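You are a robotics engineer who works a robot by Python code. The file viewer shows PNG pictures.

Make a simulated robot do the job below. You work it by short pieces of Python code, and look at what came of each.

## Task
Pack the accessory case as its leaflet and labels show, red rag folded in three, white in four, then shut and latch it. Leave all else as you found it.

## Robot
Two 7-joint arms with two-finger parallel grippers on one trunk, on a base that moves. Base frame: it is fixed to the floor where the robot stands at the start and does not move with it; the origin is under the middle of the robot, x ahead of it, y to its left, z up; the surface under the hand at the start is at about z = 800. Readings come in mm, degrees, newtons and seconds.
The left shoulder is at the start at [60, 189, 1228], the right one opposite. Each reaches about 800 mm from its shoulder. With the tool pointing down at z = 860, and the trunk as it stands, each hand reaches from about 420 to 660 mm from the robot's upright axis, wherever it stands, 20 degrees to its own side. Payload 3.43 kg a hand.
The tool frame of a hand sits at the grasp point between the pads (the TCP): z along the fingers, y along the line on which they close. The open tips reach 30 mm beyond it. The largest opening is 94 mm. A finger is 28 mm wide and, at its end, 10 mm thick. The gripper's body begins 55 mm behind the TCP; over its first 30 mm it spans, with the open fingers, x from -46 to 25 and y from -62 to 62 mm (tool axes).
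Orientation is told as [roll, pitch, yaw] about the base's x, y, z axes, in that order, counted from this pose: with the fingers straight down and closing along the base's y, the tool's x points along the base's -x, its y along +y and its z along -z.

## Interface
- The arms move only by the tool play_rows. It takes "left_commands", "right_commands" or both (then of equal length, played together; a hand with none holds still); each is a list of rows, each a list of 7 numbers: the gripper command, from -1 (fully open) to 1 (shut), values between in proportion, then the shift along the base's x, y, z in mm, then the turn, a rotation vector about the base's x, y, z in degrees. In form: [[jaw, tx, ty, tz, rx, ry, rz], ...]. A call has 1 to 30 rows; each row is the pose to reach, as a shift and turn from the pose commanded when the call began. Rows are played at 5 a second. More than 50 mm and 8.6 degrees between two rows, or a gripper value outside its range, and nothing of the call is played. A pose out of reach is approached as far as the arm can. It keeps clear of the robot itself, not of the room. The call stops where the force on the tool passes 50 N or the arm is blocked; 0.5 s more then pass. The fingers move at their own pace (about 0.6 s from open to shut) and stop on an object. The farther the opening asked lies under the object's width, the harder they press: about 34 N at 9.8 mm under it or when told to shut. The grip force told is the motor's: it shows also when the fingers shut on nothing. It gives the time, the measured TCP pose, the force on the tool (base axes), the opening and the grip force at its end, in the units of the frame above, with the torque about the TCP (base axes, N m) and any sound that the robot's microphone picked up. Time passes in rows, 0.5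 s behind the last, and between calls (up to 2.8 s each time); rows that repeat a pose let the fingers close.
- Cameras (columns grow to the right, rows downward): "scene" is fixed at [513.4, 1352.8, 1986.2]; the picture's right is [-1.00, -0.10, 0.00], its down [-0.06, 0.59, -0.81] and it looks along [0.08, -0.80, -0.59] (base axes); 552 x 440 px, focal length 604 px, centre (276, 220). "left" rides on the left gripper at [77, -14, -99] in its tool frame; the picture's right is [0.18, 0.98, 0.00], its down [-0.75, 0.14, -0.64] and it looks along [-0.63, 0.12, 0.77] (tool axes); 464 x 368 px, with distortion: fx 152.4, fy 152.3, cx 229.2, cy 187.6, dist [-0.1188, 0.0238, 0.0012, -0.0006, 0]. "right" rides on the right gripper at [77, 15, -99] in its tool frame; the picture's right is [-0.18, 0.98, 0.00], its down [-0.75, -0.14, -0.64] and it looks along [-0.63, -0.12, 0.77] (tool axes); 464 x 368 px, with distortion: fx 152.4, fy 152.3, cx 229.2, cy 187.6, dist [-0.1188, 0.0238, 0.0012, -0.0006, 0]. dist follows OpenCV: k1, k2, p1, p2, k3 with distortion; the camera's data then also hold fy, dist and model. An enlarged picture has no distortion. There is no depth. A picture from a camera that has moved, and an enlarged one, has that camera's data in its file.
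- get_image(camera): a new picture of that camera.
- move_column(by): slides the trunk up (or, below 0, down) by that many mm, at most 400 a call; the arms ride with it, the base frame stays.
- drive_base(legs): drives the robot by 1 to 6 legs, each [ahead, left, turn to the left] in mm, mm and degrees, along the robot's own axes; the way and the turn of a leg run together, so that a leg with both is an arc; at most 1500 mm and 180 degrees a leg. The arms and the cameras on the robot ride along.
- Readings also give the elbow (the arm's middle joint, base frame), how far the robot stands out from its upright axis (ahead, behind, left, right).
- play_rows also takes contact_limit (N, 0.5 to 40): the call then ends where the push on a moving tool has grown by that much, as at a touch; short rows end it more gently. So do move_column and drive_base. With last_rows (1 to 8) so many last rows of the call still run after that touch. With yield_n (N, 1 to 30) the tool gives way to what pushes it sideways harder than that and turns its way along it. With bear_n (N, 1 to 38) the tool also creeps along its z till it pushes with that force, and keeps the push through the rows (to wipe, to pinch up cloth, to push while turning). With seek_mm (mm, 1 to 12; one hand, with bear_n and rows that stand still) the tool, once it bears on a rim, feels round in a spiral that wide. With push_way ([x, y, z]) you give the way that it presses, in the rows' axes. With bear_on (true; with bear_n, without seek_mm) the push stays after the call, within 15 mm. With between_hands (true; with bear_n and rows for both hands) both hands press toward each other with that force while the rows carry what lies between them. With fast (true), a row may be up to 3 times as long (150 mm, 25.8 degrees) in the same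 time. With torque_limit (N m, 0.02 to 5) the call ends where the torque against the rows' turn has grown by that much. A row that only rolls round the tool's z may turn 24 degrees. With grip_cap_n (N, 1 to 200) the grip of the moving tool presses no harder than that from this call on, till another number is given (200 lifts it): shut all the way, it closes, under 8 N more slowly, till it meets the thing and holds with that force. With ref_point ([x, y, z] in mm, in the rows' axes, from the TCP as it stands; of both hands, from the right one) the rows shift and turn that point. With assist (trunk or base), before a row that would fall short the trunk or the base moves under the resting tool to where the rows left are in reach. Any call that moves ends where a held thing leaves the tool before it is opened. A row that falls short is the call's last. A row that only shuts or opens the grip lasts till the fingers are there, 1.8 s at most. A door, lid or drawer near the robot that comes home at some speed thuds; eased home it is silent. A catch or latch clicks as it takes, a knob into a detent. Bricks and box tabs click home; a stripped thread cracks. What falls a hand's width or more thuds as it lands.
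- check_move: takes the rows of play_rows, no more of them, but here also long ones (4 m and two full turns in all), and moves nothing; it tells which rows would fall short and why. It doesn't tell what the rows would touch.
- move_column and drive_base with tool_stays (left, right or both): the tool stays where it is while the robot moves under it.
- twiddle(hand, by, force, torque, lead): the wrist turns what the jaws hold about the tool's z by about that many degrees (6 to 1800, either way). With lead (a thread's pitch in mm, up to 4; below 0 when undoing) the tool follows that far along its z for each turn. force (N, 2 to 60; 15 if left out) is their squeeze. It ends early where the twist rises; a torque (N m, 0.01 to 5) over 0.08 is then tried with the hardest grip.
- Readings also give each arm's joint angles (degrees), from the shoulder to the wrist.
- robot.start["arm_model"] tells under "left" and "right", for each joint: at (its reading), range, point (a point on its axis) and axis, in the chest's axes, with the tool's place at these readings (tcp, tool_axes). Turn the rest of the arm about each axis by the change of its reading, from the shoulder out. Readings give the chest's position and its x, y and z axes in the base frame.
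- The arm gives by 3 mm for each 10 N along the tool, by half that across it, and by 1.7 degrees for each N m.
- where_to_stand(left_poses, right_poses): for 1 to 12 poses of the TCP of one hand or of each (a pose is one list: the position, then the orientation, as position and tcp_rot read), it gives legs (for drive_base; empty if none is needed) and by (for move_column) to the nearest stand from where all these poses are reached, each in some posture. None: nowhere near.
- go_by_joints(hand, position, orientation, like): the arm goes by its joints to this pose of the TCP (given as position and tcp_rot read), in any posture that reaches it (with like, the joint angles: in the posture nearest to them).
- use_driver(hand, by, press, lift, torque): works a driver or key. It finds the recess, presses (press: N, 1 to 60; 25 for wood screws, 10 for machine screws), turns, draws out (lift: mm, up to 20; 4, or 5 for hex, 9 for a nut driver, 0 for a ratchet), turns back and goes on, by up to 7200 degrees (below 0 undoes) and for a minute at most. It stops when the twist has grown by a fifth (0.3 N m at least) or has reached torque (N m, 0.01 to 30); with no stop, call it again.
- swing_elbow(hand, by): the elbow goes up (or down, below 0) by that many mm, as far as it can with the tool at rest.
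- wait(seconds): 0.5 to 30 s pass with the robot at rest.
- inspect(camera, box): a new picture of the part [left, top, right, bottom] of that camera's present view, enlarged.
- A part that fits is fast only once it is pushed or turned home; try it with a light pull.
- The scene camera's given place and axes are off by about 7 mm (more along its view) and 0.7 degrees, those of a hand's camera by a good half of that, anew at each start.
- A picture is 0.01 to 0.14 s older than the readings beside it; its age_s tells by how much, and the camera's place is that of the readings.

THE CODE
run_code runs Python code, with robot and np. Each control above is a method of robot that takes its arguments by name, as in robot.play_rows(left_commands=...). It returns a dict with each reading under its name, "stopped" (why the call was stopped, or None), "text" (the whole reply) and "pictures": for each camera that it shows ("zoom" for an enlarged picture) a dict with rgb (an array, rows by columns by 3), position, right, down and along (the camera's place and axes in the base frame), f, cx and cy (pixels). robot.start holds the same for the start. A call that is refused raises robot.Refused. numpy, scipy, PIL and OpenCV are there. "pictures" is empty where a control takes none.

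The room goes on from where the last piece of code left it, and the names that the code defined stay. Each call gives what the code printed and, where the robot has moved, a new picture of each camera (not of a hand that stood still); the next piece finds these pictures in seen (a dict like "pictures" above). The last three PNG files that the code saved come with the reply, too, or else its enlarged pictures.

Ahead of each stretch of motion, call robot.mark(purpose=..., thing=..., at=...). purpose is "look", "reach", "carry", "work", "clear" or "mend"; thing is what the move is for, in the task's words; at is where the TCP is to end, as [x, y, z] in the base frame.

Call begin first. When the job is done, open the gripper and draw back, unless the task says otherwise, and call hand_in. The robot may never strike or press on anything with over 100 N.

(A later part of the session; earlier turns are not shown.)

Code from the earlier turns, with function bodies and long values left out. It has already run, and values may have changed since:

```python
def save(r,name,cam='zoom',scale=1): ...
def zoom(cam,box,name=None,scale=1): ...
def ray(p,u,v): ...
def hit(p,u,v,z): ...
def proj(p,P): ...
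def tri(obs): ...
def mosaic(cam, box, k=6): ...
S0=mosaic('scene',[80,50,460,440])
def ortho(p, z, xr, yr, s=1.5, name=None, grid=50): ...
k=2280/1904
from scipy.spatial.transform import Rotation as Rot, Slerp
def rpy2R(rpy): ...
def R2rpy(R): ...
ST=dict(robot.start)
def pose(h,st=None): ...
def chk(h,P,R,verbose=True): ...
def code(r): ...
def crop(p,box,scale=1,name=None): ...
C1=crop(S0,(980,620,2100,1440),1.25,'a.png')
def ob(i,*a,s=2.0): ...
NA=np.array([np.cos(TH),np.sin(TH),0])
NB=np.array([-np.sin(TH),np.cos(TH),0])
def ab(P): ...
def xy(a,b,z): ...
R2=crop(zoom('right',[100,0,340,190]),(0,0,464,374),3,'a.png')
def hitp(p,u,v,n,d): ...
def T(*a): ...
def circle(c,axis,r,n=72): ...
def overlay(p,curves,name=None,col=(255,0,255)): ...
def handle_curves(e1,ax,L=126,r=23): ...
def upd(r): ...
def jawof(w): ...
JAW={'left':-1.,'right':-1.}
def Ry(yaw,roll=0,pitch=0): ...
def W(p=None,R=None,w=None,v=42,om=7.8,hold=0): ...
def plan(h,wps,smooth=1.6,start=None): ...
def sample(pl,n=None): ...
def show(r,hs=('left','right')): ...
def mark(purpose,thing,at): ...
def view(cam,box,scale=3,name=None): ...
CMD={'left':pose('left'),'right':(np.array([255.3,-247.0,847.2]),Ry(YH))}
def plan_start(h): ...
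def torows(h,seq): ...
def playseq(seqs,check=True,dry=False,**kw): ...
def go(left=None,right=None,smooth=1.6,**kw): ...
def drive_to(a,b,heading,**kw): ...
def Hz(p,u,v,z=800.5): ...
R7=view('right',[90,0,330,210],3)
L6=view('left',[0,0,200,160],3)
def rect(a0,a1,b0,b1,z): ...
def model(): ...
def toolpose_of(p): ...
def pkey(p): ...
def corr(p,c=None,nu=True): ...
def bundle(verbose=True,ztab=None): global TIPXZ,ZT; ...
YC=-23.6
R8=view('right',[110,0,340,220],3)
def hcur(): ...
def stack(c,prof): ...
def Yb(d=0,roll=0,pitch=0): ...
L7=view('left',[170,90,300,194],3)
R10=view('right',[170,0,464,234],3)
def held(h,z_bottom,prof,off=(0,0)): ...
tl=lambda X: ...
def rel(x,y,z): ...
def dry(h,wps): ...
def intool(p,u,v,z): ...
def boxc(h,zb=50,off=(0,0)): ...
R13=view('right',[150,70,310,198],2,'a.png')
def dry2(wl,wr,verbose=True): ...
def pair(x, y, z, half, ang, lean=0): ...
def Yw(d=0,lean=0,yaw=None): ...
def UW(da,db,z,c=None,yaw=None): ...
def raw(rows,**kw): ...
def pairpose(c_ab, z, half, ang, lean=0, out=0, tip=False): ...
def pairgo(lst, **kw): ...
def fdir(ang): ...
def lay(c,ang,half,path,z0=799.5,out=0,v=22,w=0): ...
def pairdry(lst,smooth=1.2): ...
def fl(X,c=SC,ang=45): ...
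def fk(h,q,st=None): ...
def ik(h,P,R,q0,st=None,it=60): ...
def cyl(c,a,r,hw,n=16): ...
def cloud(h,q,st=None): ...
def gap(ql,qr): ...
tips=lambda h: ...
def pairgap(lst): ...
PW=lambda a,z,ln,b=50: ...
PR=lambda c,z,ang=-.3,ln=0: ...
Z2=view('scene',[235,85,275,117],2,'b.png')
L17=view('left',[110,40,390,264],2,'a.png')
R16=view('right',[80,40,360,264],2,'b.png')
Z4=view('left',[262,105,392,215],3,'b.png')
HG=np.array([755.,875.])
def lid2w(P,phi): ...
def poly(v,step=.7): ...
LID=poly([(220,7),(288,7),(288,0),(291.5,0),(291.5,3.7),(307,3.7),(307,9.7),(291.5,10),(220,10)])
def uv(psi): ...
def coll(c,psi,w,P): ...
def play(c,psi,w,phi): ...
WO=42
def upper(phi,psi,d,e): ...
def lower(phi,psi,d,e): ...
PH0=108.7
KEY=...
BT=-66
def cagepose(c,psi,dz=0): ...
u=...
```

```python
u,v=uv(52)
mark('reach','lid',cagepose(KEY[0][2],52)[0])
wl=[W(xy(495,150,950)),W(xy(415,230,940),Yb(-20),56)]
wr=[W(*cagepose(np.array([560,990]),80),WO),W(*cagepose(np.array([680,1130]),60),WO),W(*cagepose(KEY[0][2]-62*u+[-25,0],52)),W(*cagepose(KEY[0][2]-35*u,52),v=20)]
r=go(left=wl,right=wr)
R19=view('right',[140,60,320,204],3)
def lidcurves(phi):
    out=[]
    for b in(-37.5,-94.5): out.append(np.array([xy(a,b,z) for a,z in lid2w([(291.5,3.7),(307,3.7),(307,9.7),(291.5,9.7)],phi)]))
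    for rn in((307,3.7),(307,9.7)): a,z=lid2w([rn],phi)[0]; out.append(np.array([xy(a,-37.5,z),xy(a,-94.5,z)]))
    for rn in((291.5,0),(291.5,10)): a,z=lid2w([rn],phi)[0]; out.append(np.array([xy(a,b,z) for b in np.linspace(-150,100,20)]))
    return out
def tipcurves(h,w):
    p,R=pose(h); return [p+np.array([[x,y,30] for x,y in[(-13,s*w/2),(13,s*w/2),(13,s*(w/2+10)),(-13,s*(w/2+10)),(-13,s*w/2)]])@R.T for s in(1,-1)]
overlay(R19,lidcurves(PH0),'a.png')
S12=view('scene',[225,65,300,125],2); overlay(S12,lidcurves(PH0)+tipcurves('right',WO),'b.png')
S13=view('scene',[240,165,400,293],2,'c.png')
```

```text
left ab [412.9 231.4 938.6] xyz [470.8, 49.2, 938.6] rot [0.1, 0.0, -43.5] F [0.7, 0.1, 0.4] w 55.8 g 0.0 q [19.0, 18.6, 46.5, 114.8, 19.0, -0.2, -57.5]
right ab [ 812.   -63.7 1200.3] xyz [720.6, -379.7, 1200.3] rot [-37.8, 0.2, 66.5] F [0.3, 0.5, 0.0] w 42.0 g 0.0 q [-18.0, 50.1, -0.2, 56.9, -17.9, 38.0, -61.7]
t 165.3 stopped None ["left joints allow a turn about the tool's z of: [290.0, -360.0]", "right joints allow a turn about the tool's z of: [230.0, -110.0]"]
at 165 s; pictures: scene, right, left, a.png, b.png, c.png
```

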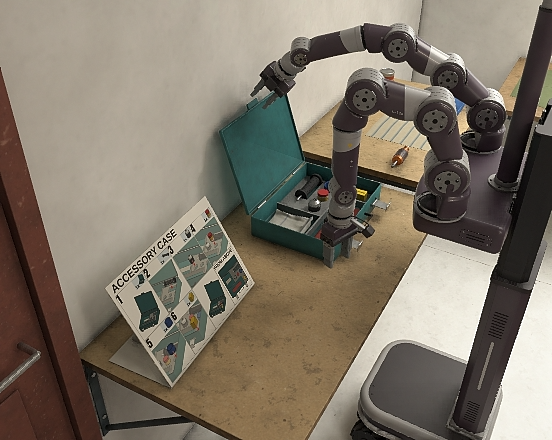

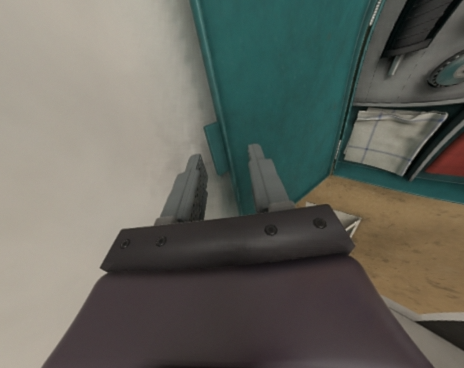

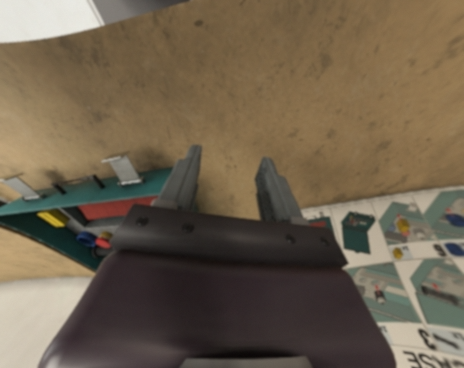

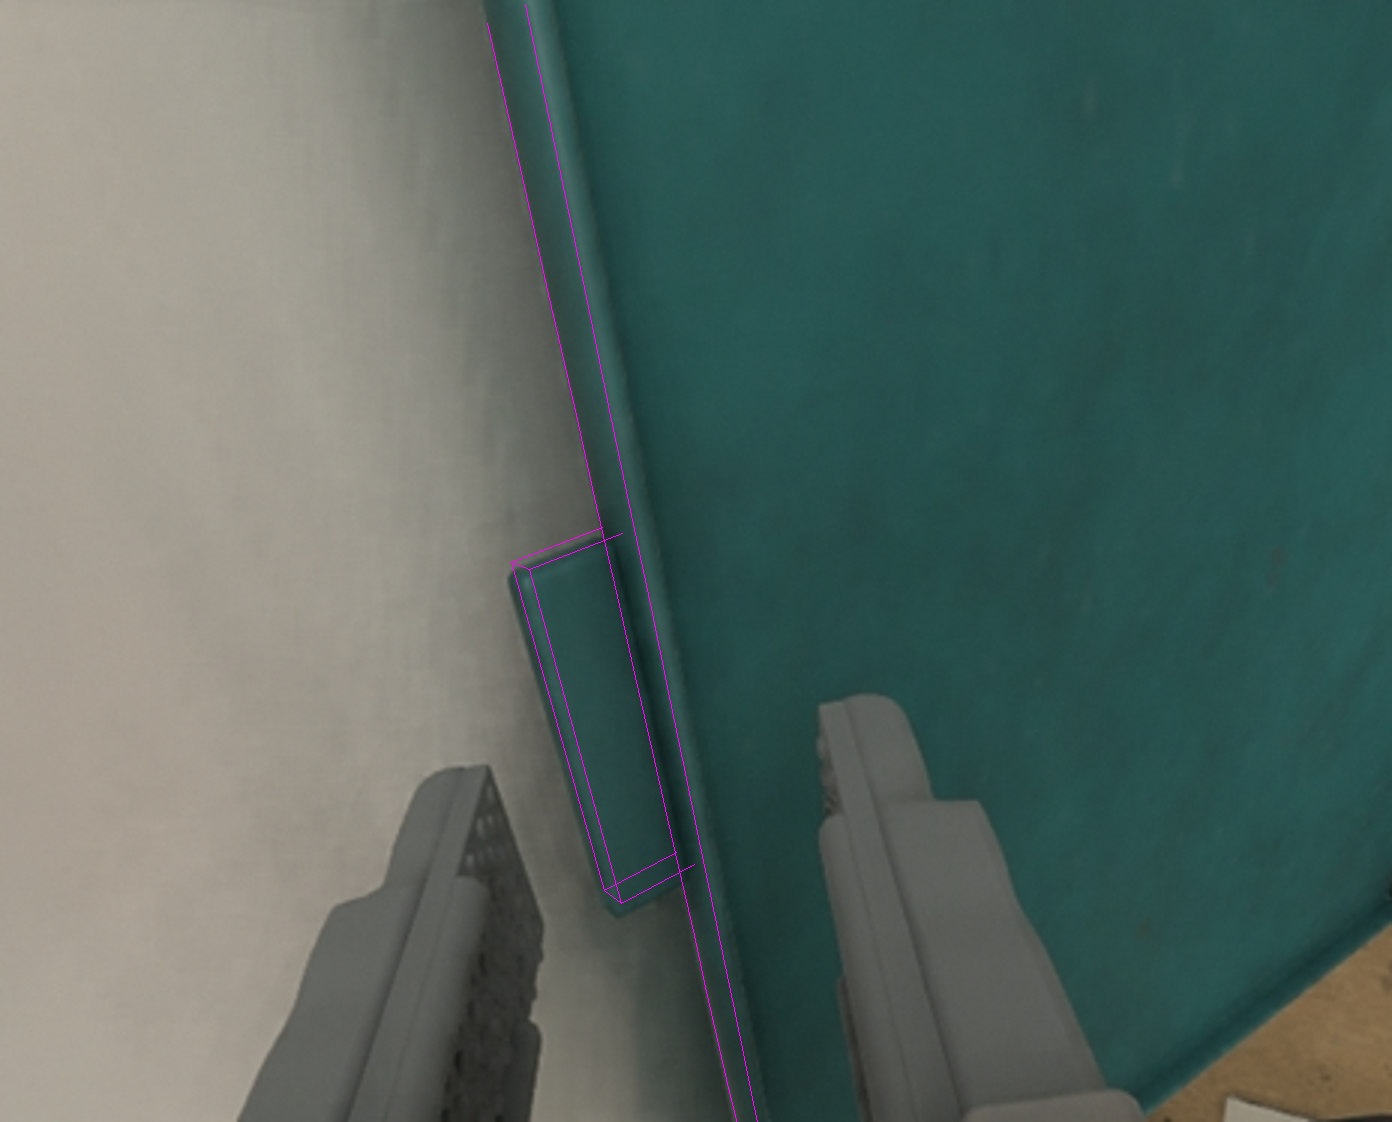

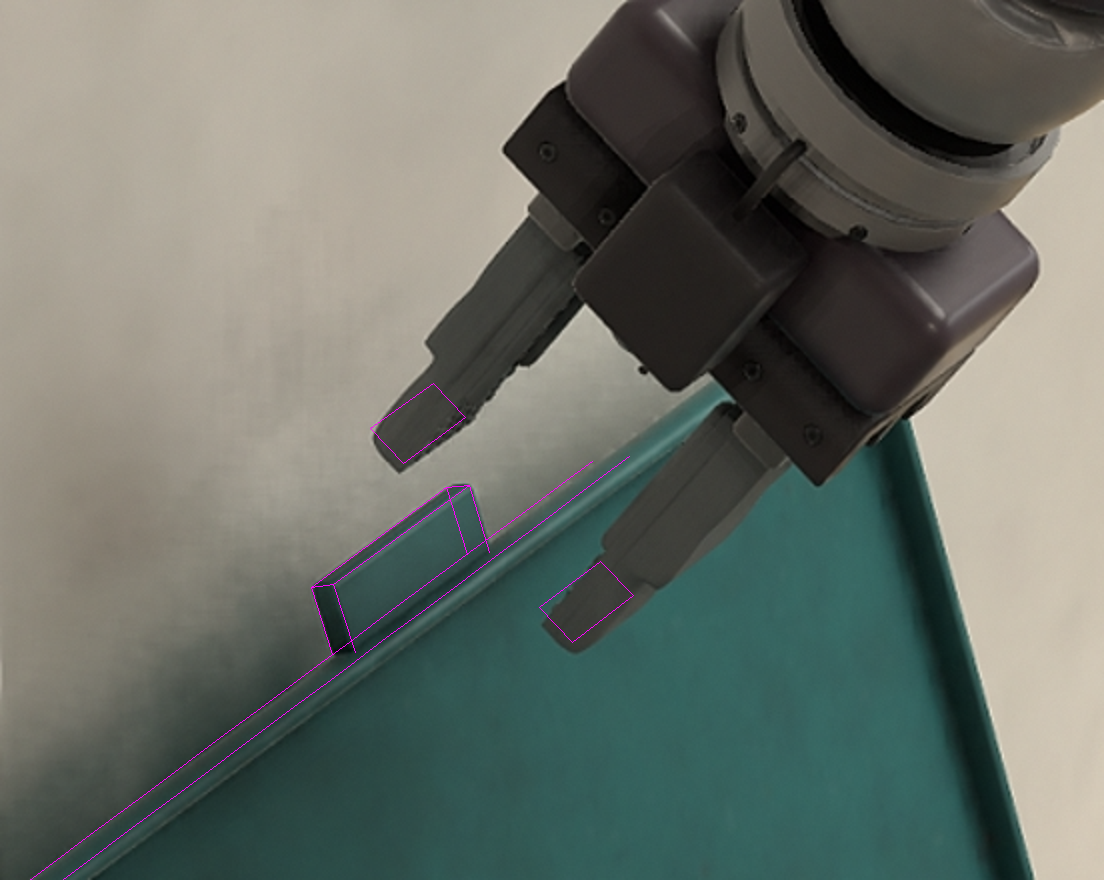

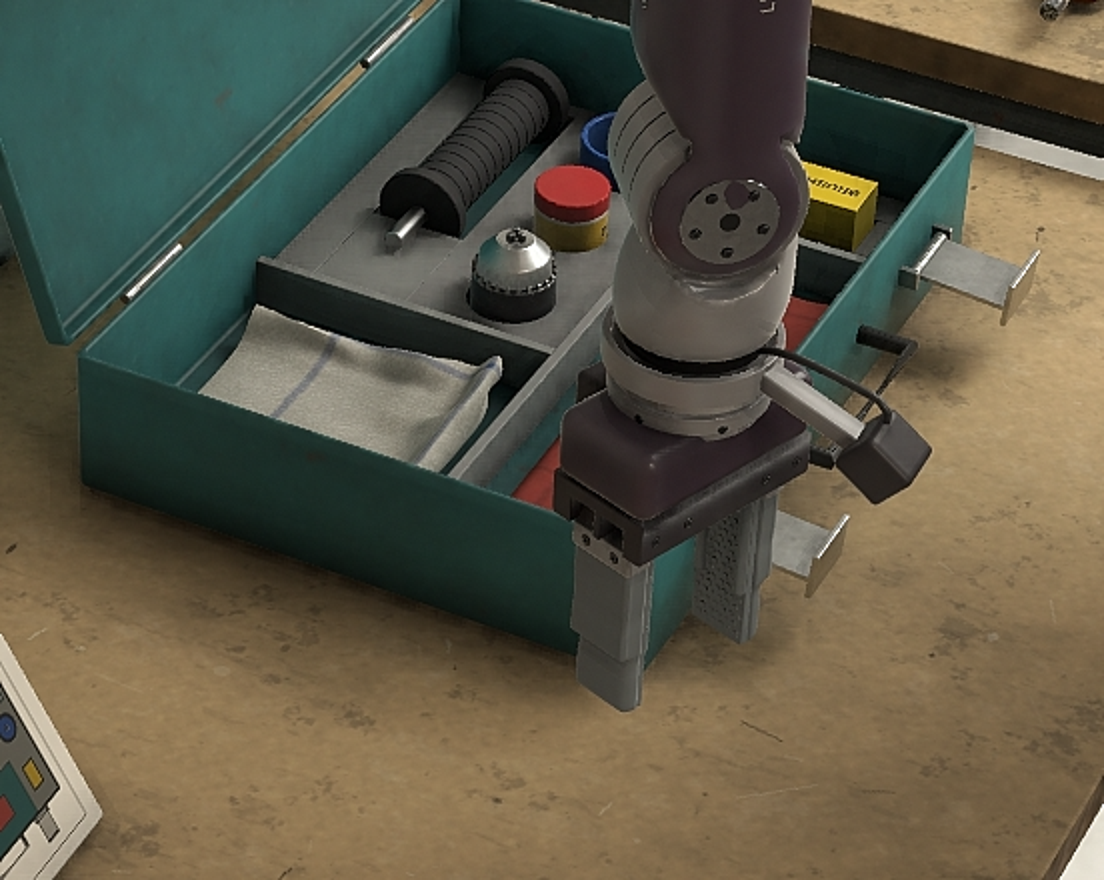

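```python
tp,tR=toolpose_of(R19); print(ab(tp),ab(CMD['right'][0]))
a,z=lid2w([307,9.7],PH0)[0]
print('model P1 in tool',tR.T@(xy(a,BT,z)-tp))
X=T((R19,510,577),(S12,452,486))[0]; print(ab(X),tR.T@(X-tp))
X=T((R19,606,908),(S12,314,587))[0]; print(ab(X),tR.T@(X-tp))
Z6=view('right',[335,90,464,195],3,'a.png')
```

```text
[ 812.3  -64.8 1198.8] [ 813.3  -65.9 1196.5]
model P1 in tool [  0.6 -17.7  59.4]
[ 860.9  -93.3 1164.5] [ 27.9 -17.4  57.2]
[ 860.9  -35.4 1164.4] [-30.  -17.4  56.7]
at 165 s; pictures: a.png
```

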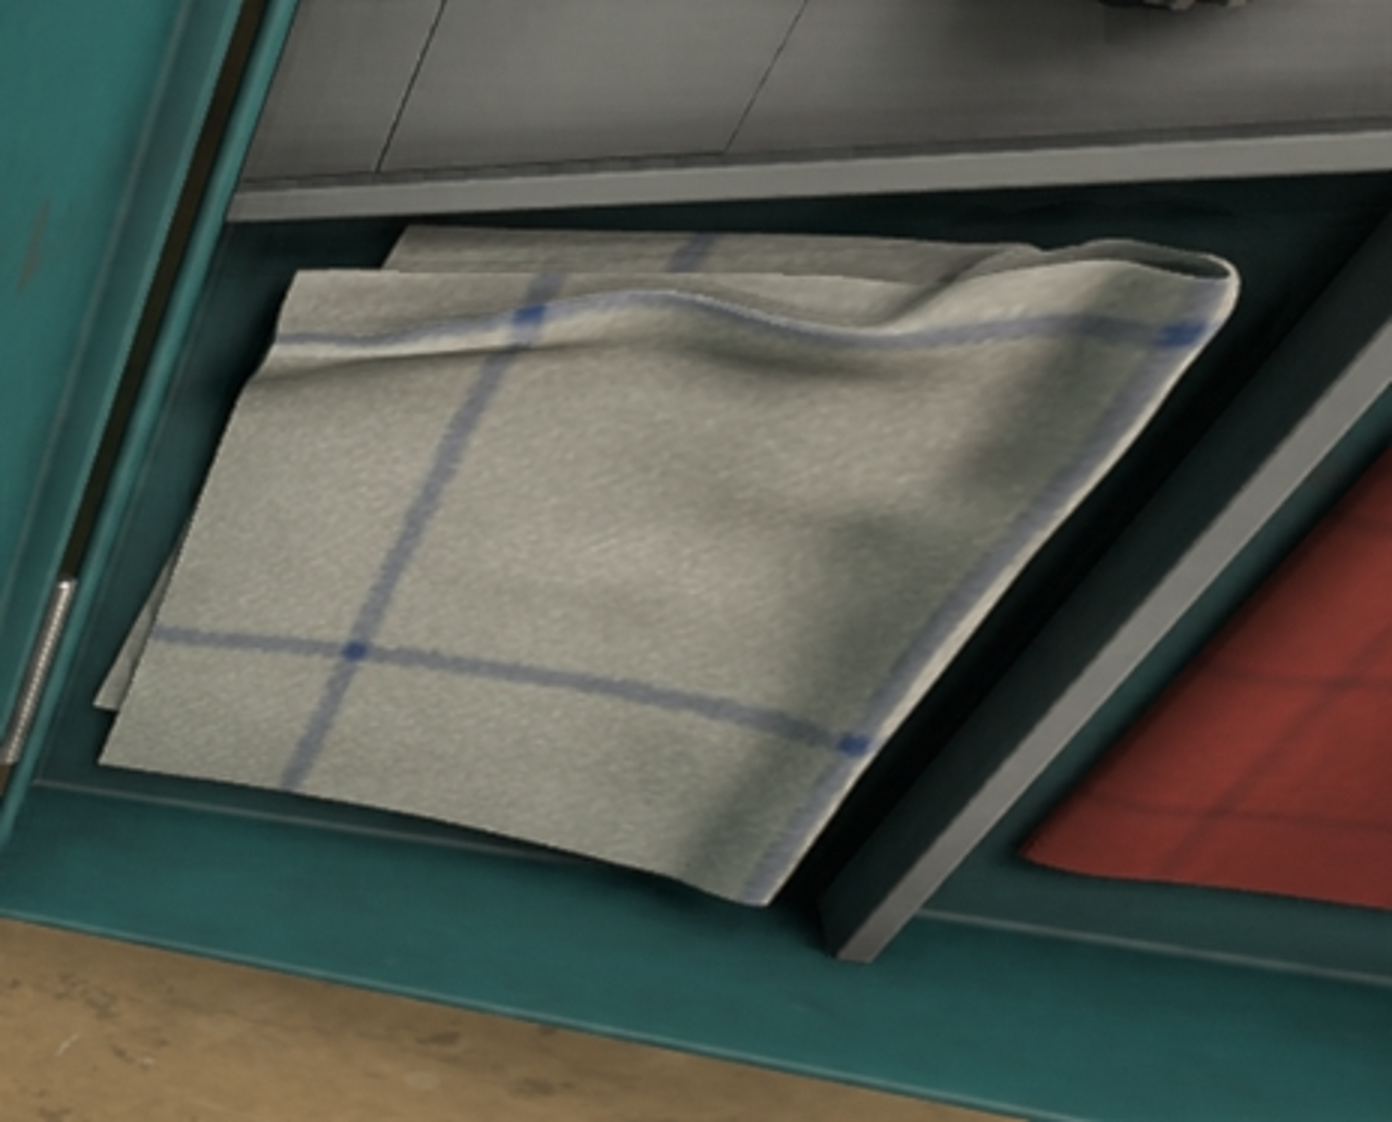

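```python
mark('work','lid',cagepose(KEY[-1][2],56)[0])
wr=[W(*cagepose(KEY[0][2]+1.5*u,52),v=14,hold=0.8)]+[W(*cagepose(c+1.5*u,psi),v=16) for _,psi,c in KEY[1:4]]
r=go(right=wr,smooth=0.8)
R19=view('right',[140,60,320,204],2); overlay(R19,lidcurves(90),'a.png')
S12=view('scene',[240,65,330,137],2); overlay(S12,lidcurves(90),'b.png')
```

```text
right ab [ 744.5  -63.2 1176.4] xyz [658.8, -352.5, 1176.4] rot [-37.9, 0.2, 66.4] F [0.2, 0.5, 0.2] w 42.0 g 0.0 q [-20.7, 33.2, 10.6, 78.1, -30.5, 25.1, -45.8]
t 167.7 stopped None ["right joints allow a turn about the tool's z of: [230.0, -120.0]"]
at 168 s; pictures: scene, right, a.png, b.png
```

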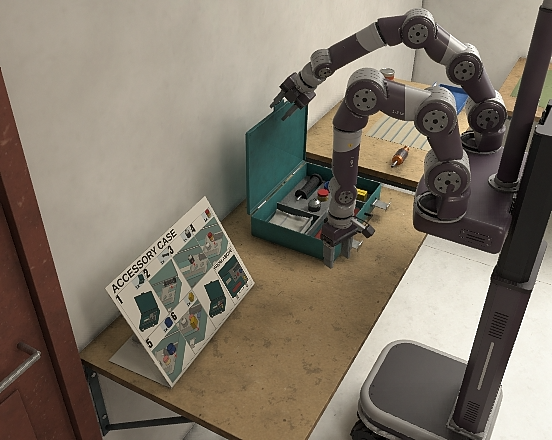

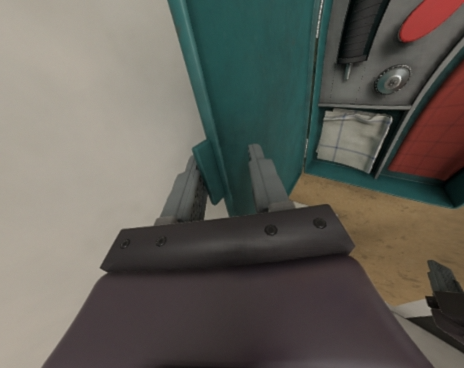

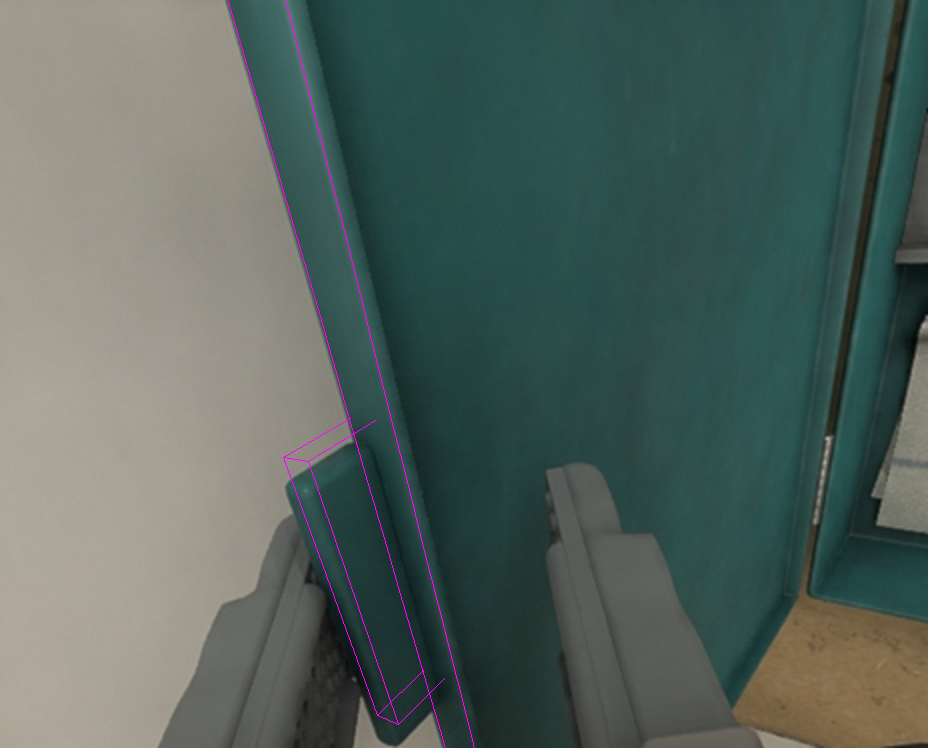

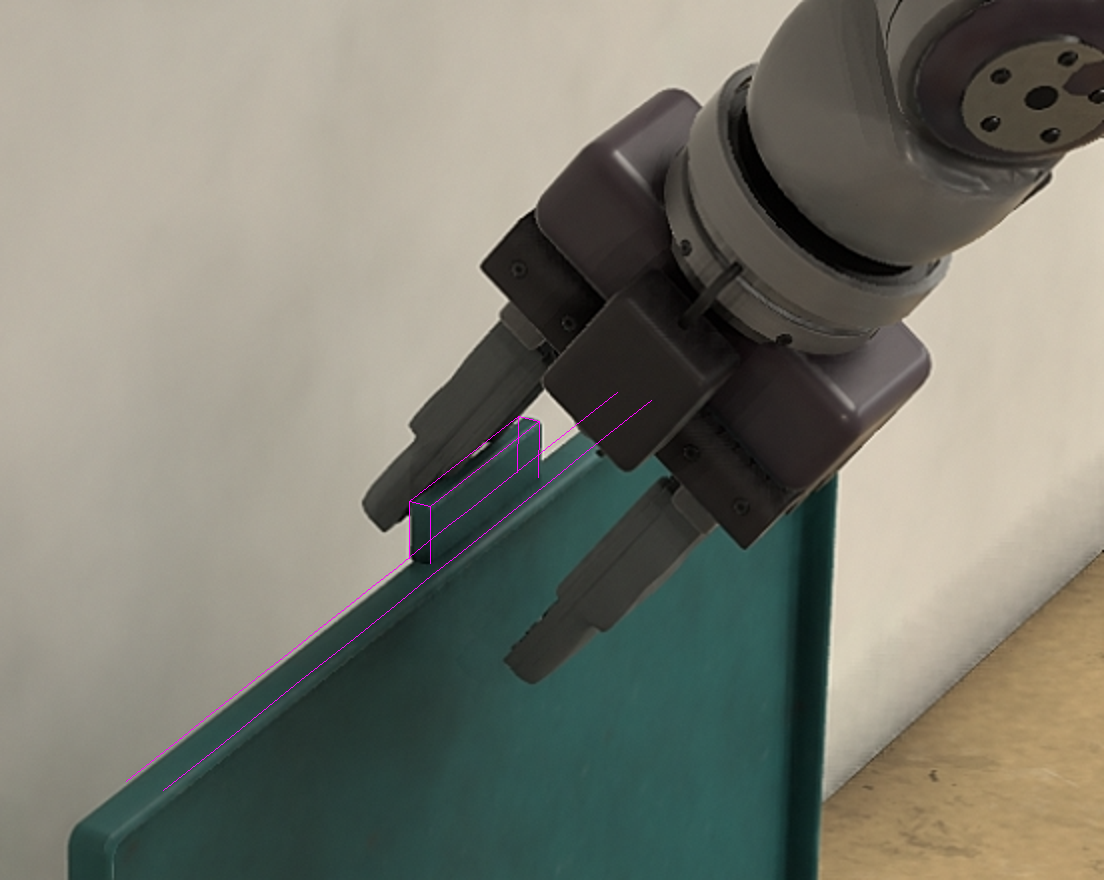

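```python
wr=[W(*cagepose(c,psi),v=(28 if ph>=30 else 20 if ph>=12 else 14)) for ph,psi,c in KEY[4:-1]]
r=go(right=wr,smooth=1.0)
R19=view('right',[140,60,320,204],2); overlay(R19,lidcurves(5),'a.png')
S12=view('scene',[320,170,410,242],2); overlay(S12,lidcurves(5),'b.png')
```

```text
right ab [456.7 -63.9 930.9] xyz [394.2, -239.3, 930.9] rot [-34.4, 0.1, 66.4] F [-1.1, 0.5, -3.0] w 42.5 g 1.2 q [-44.5, 1.0, 85.6, 86.6, -127.5, 29.7, 80.1]
t 171.9 stopped None ["right joints allow a turn about the tool's z of: [100.0, -270.0]"]
at 172 s; pictures: scene, right, a.png, b.png
```

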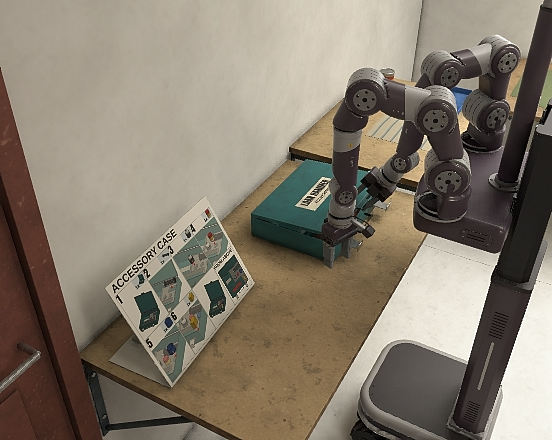

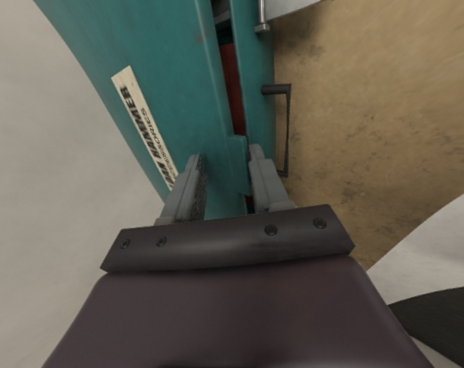

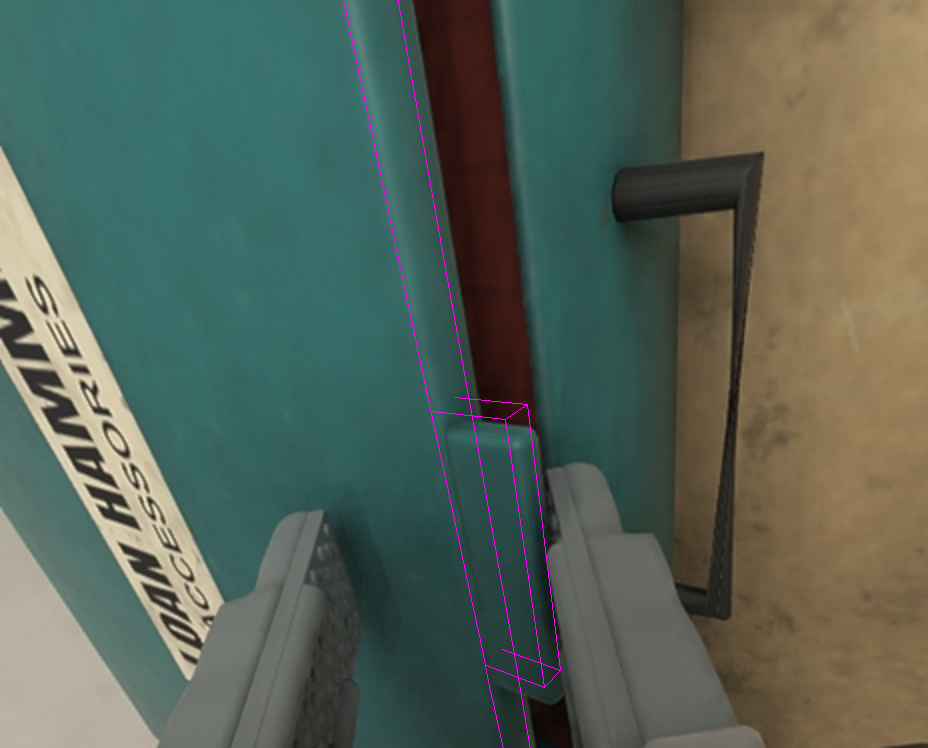

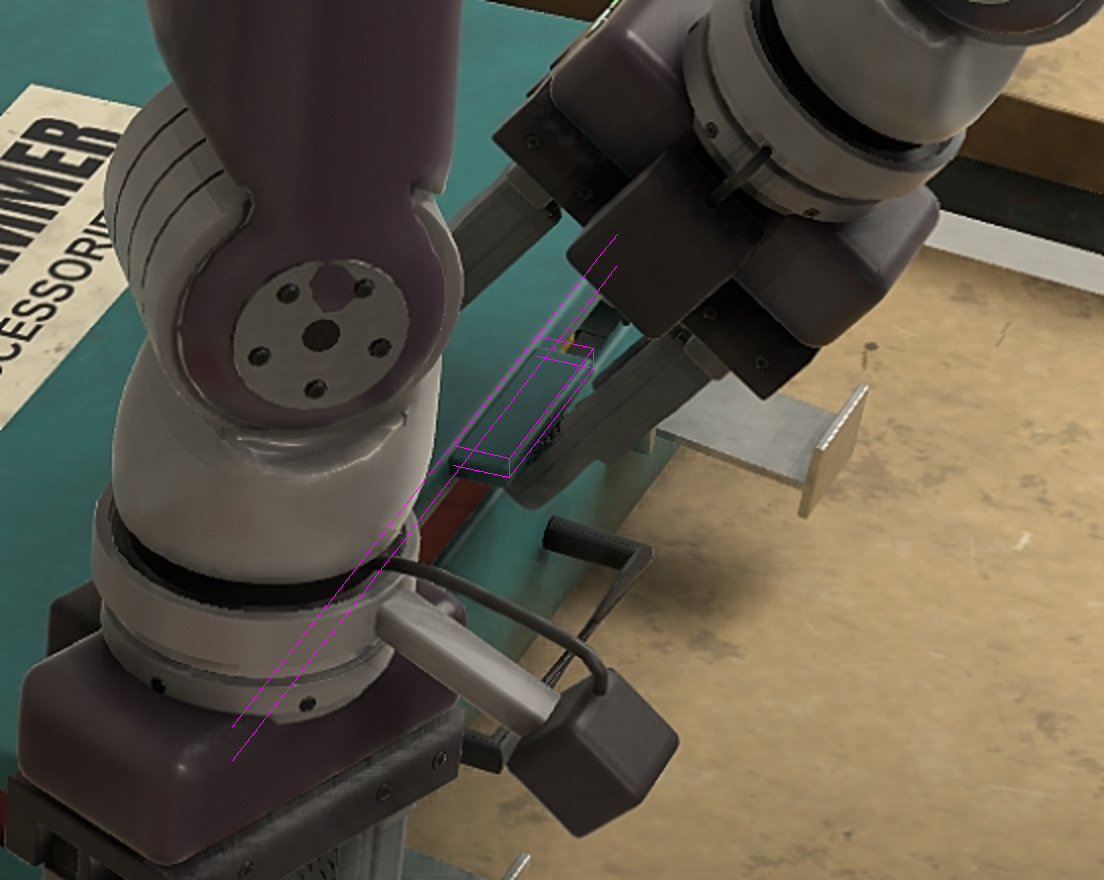

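```python
wr=[W(*cagepose(KEY[-1][2]+[0.5,6],56),v=8),W(*cagepose(KEY[-1][2]+[-1,-3],56),v=4)]
r=go(right=wr,smooth=0.8)
R19=view('right',[140,40,340,200],2); overlay(R19,lidcurves(0),'a.png')
u,v=uv(56); cE=KEY[-1][2]+[-1,-3]
LB={'left':57.5,'right':-182.}
def latchpose(h,a,z,lean=0,side=0):
    R=Rot.from_rotvec(np.radians(side)*NA).as_matrix()@Yw(0,lean,YC); return xy(a,LB[h],z)-R[:,2]*30,R
V={}
V['a']=[W(*cagepose(cE-24*u,58),v=15),W(*cagepose(cE-24*u+[0,25],75)),W(*latchpose('right',405,885))]
V['b']=[W(*cagepose(cE-24*u,58),v=15),W(*cagepose(cE-24*u+[20,30],90)),W(*latchpose('right',405,885))]
V['c']=[W(*cagepose(cE-24*u,58),v=15),W(*cagepose(cE-24*u+[0,25],75)),W(*latchpose('right',405,885,-8))]
for k_,wp in V.items(): print(k_,dry('right',wp+[W(*latchpose('right',401,831,-8*(k_=='c'))),W(*latchpose('right',420,872,-8*(k_=='c'))),W(*latchpose('right',449,883,-8*(k_=='c')))]))
print(dry('left',[W(*latchpose('left',405,885)),W(*latchpose('left',401,831)),W(*latchpose('left',420,872)),W(*latchpose('left',449,883))]))
```

```text
right ab [454.6 -65.1 902.6] xyz [391.8, -239.6, 902.6] rot [-34.4, 0.2, 66.4] F [-0.8, -0.3, 4.3] w 42.1 g 0.7 q [-45.1, 8.7, 85.8, 82.5, -131.8, 32.3, 85.8]
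t 173.3 stopped None ["right joints allow a turn about the tool's z of: [90.0, -280.0]", 'heard: thud']
a every row is in reach
b right hand would fall short: row 6 (row 6: the arm can't take that pose from this posture; short by 9.0 mm and 6.0 degrees; another posture of the arm
c right hand would fall short: row 19 (row 19: joint 5, 7 at its end (1 is at the shoulder); short by 13.0 mm and 0.0 degrees; another posture of the ar
every row is in reach
at 173 s; pictures: scene, right, a.png
```

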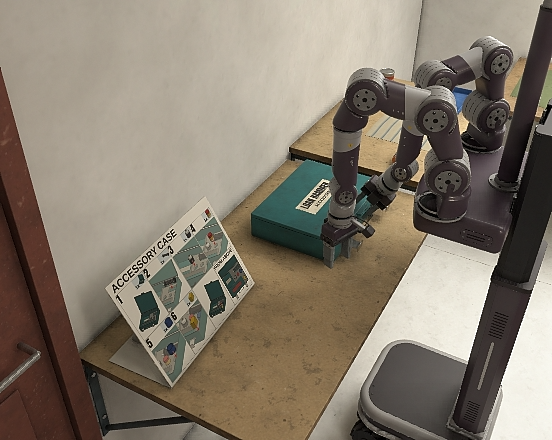

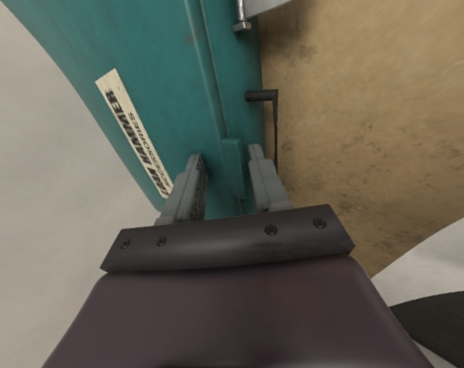

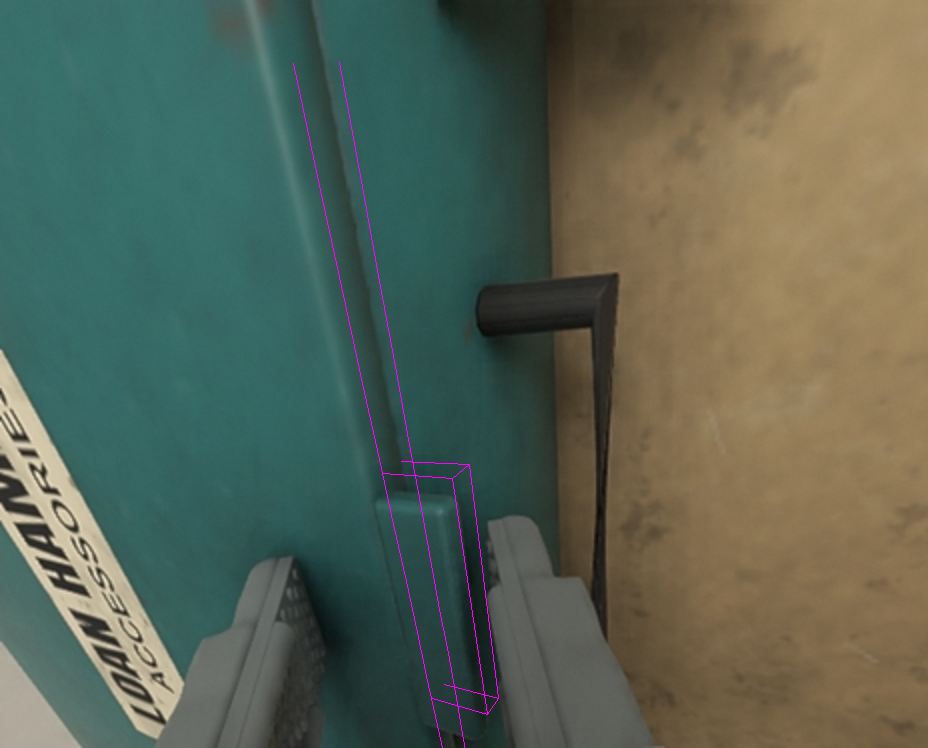

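```python
mark('reach','latches',latchpose('right',401,831)[0])
wr=[W(*cagepose(cE-24*u,58),v=15),W(*cagepose(cE-24*u+[0,25],75)),W(*latchpose('right',405,880),52)]
wl=[W(hold=6),W(*latchpose('left',405,900),52,v=30),W(*latchpose('left',405,880),52,v=15)]
r=go(left=wl,right=wr,smooth=1.2)
L20=view('left',[150,70,310,215],3,'a.png');R20=view('right',[150,70,310,215],3,'b.png')
S14=view('scene',[320,175,410,265],2,'c.png')
```

```text
left ab [404.9  58.  908.9] xyz [394.8, -106.9, 908.9] rot [0.1, -0.2, -23.5] F [-0.2, 0.1, -0.2] w 51.7 g 0.0 q [-22.4, 16.8, 60.0, 103.1, 47.3, -0.2, -24.4]
right ab [ 404.7 -178.9  911.1] xyz [300.9, -324.4, 911.1] rot [0.1, 0.3, -23.3] F [0.0, 0.2, 0.4] w 51.3 g 0.0 q [-11.5, 13.7, 63.2, 103.3, -78.2, -0.2, 89.1]
t 178.4 stopped None ["left joints allow a turn about the tool's z of: [350.0, -310.0]", "right joints allow a turn about the tool's z of: [320.0, -340.0]"]
at 178 s; pictures: scene, right, left, a.png, b.png, c.png
```

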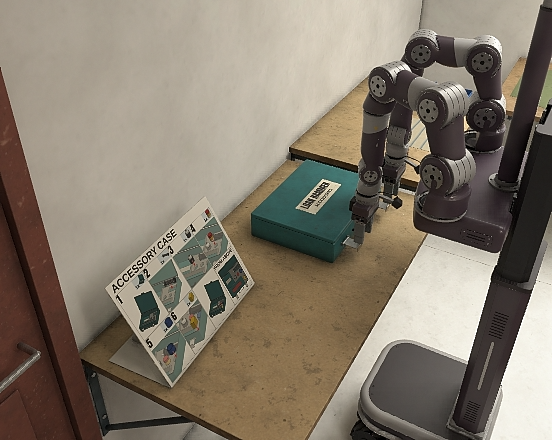

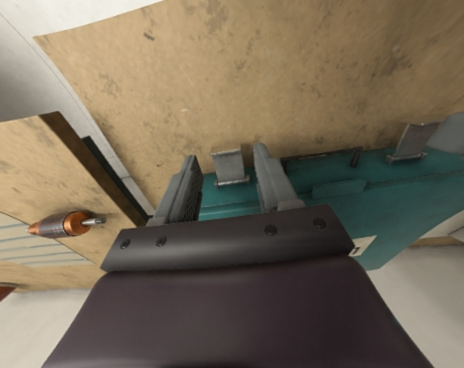

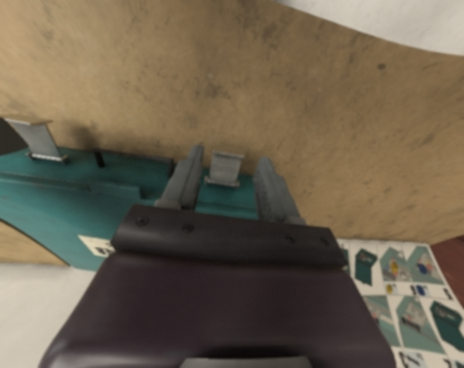

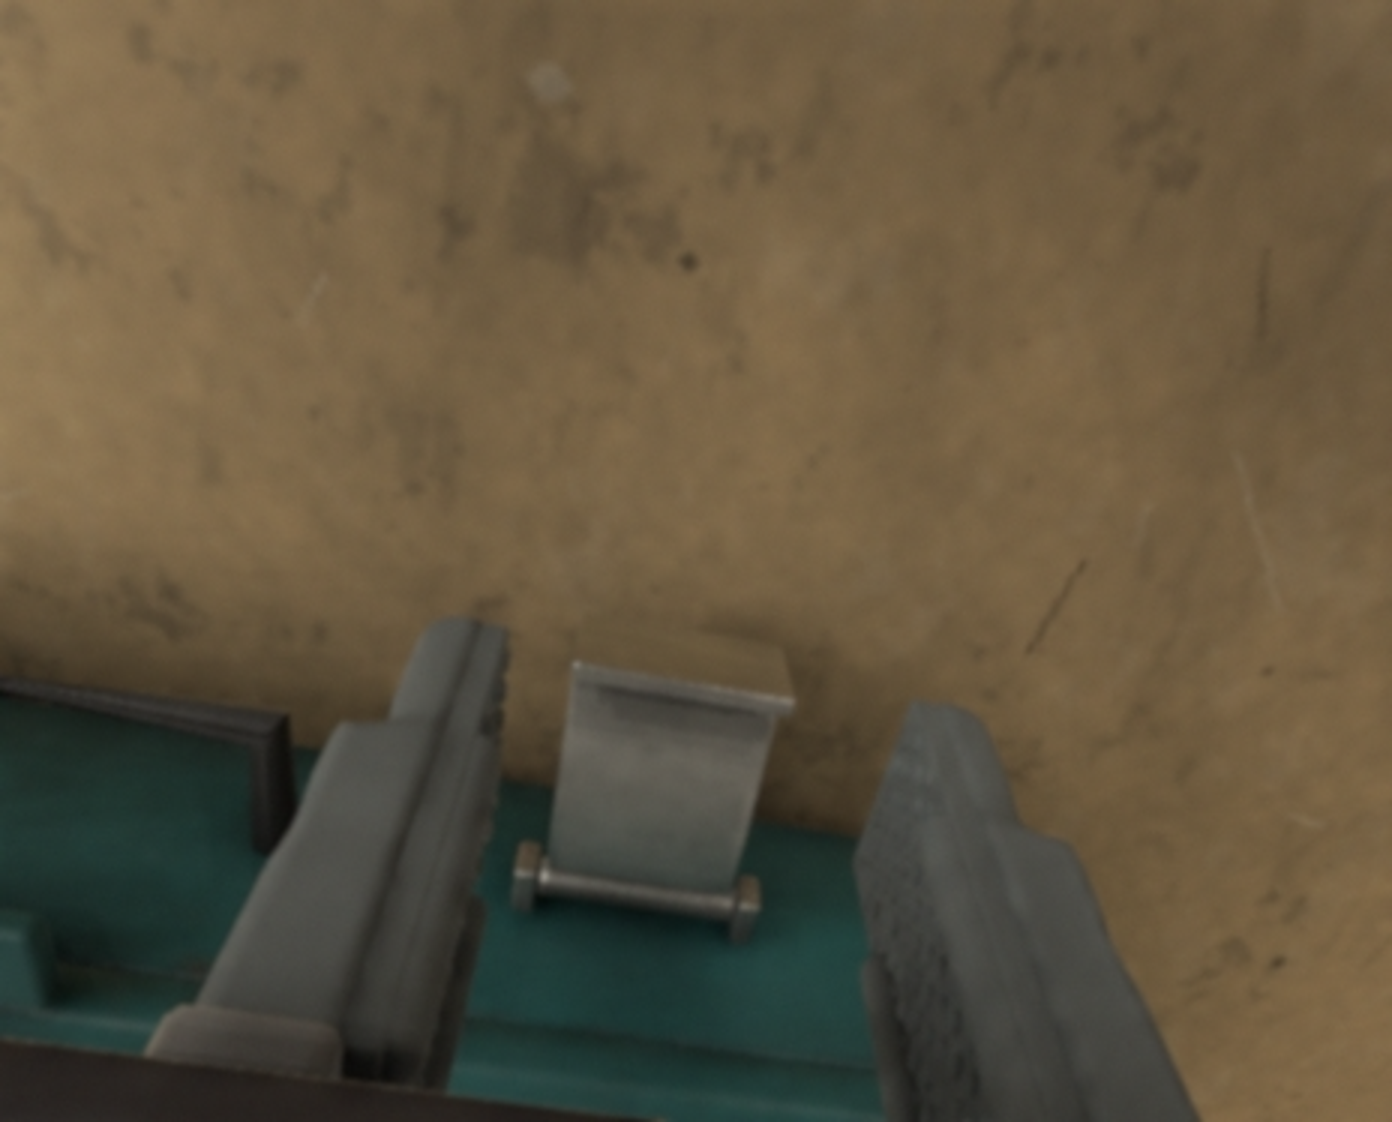

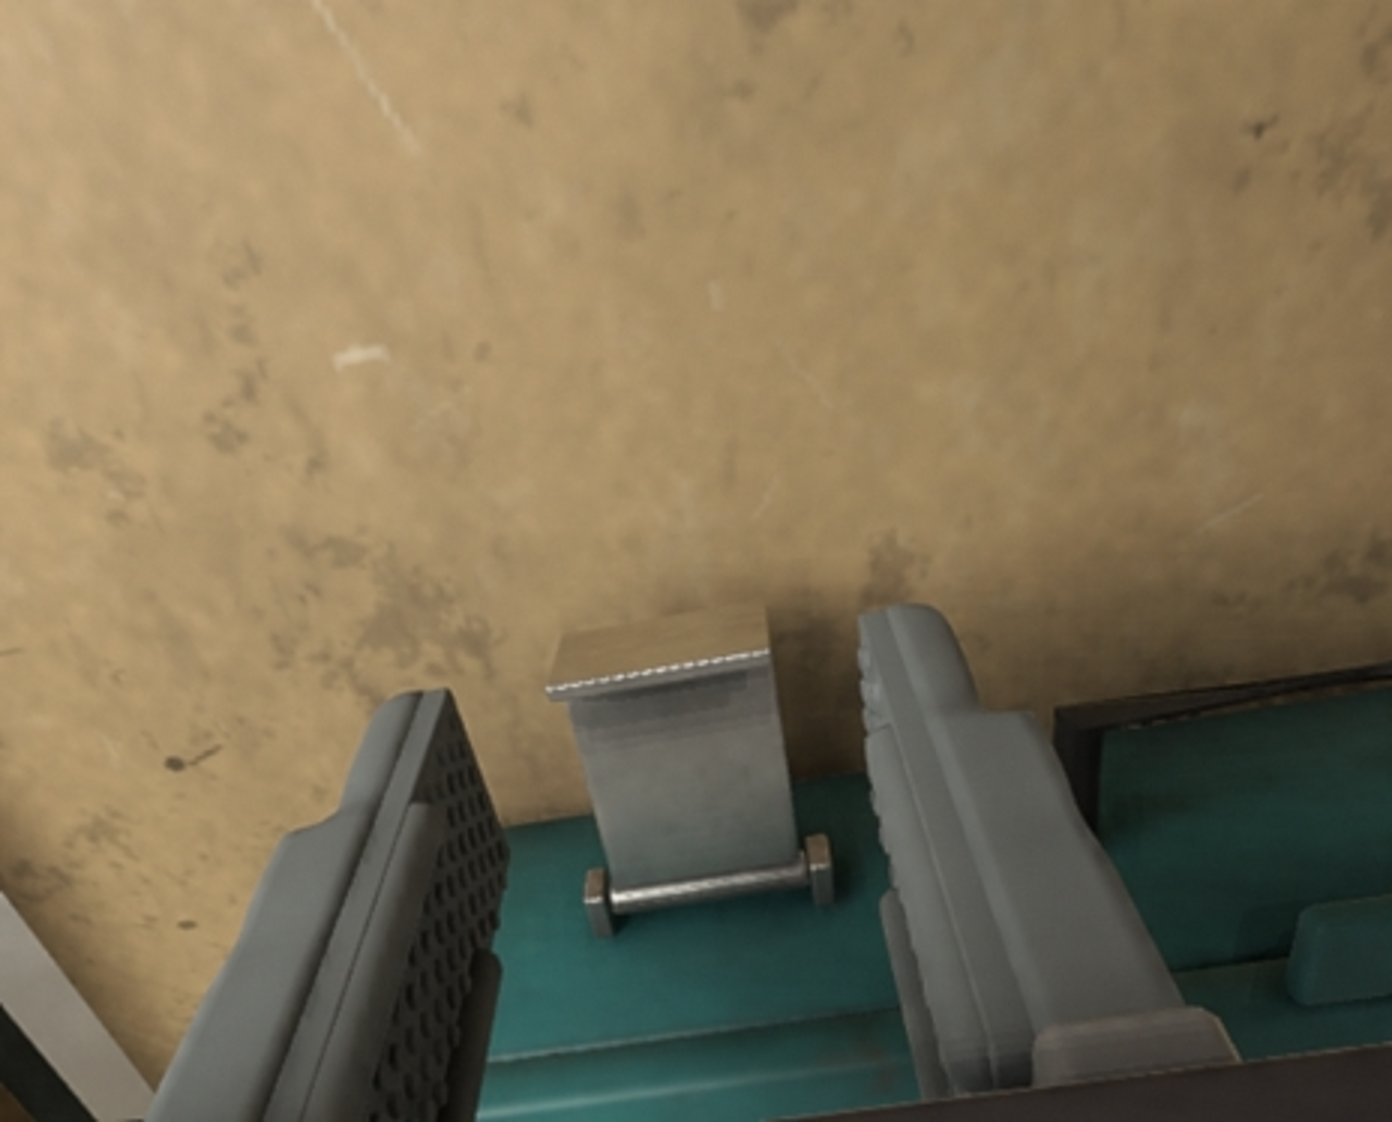

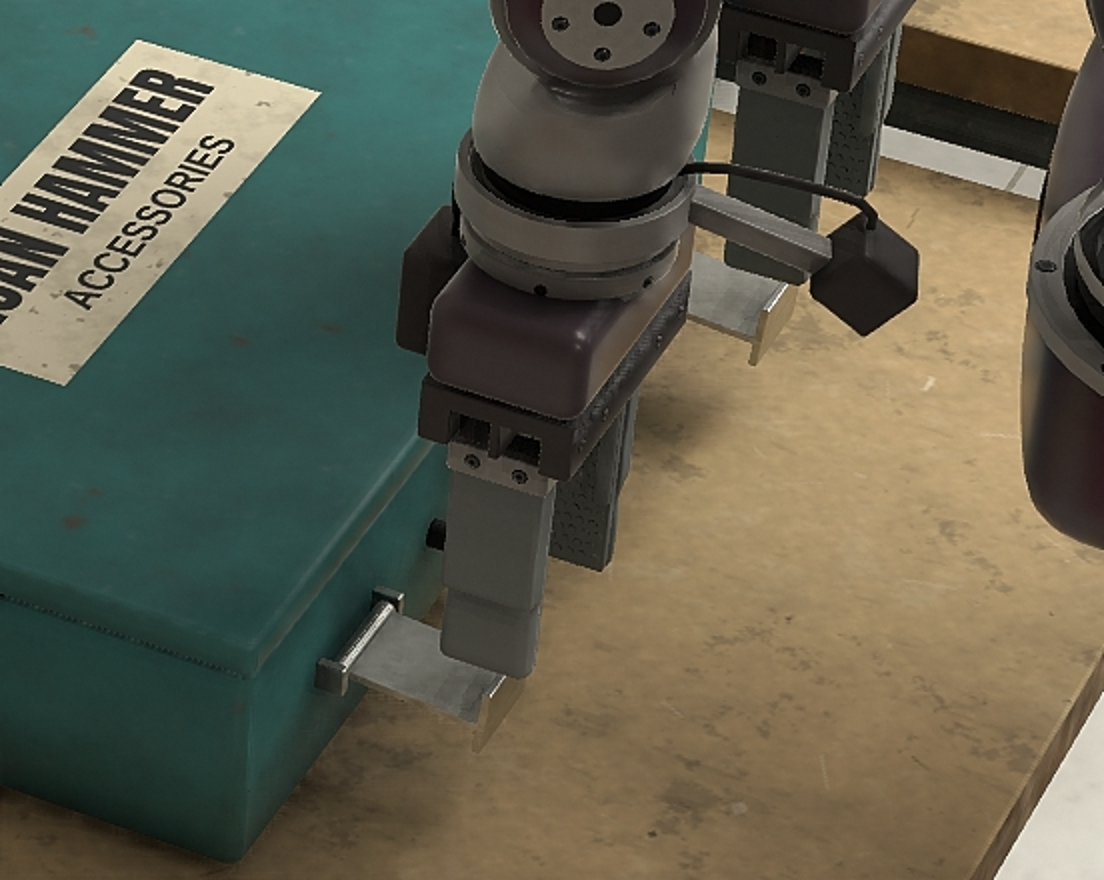

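```python
import inspect as _i
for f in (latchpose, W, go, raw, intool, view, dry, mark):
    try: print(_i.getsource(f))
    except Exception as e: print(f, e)
print(CMD, JAW)
for h in ('left','right'):
    print(h, pose(h))
view('scene',[0,0,552,440],1,'s_now')
```

```text
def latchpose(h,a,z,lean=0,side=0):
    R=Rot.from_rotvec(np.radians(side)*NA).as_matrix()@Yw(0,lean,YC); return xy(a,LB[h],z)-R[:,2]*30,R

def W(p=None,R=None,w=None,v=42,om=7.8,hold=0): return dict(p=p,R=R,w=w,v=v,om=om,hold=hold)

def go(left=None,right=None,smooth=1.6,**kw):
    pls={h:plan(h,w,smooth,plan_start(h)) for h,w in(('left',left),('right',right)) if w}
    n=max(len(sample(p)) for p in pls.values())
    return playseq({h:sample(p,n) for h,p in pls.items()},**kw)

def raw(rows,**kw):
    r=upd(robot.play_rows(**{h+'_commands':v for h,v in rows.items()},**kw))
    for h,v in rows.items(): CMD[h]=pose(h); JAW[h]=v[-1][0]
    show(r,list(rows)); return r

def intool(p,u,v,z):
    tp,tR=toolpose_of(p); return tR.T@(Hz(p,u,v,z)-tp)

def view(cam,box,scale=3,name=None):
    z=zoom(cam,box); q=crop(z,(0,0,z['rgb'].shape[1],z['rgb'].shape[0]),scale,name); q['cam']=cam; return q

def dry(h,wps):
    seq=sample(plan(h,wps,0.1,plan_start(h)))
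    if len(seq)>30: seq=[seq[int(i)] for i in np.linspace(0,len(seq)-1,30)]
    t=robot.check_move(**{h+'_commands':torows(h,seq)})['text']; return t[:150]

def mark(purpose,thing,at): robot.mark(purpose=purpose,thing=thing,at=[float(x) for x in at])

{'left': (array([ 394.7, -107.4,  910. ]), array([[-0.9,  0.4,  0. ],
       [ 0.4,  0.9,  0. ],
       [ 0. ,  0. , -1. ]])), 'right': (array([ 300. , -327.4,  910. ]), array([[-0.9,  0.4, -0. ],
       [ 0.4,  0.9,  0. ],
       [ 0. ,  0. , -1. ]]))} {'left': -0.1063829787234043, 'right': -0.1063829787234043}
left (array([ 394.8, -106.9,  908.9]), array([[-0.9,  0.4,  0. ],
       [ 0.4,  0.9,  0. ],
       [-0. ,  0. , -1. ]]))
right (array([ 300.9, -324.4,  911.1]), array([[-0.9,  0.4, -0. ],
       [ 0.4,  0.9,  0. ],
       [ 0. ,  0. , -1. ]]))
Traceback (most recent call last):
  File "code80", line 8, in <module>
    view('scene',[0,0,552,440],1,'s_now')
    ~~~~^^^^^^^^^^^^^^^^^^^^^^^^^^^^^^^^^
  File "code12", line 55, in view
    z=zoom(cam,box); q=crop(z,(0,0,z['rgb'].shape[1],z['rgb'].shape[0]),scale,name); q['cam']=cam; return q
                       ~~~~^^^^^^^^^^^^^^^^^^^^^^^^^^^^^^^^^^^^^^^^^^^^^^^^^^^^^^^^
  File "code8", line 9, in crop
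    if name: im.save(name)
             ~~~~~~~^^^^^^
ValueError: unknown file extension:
at 178 s; pictures: 803_zoom.png
```

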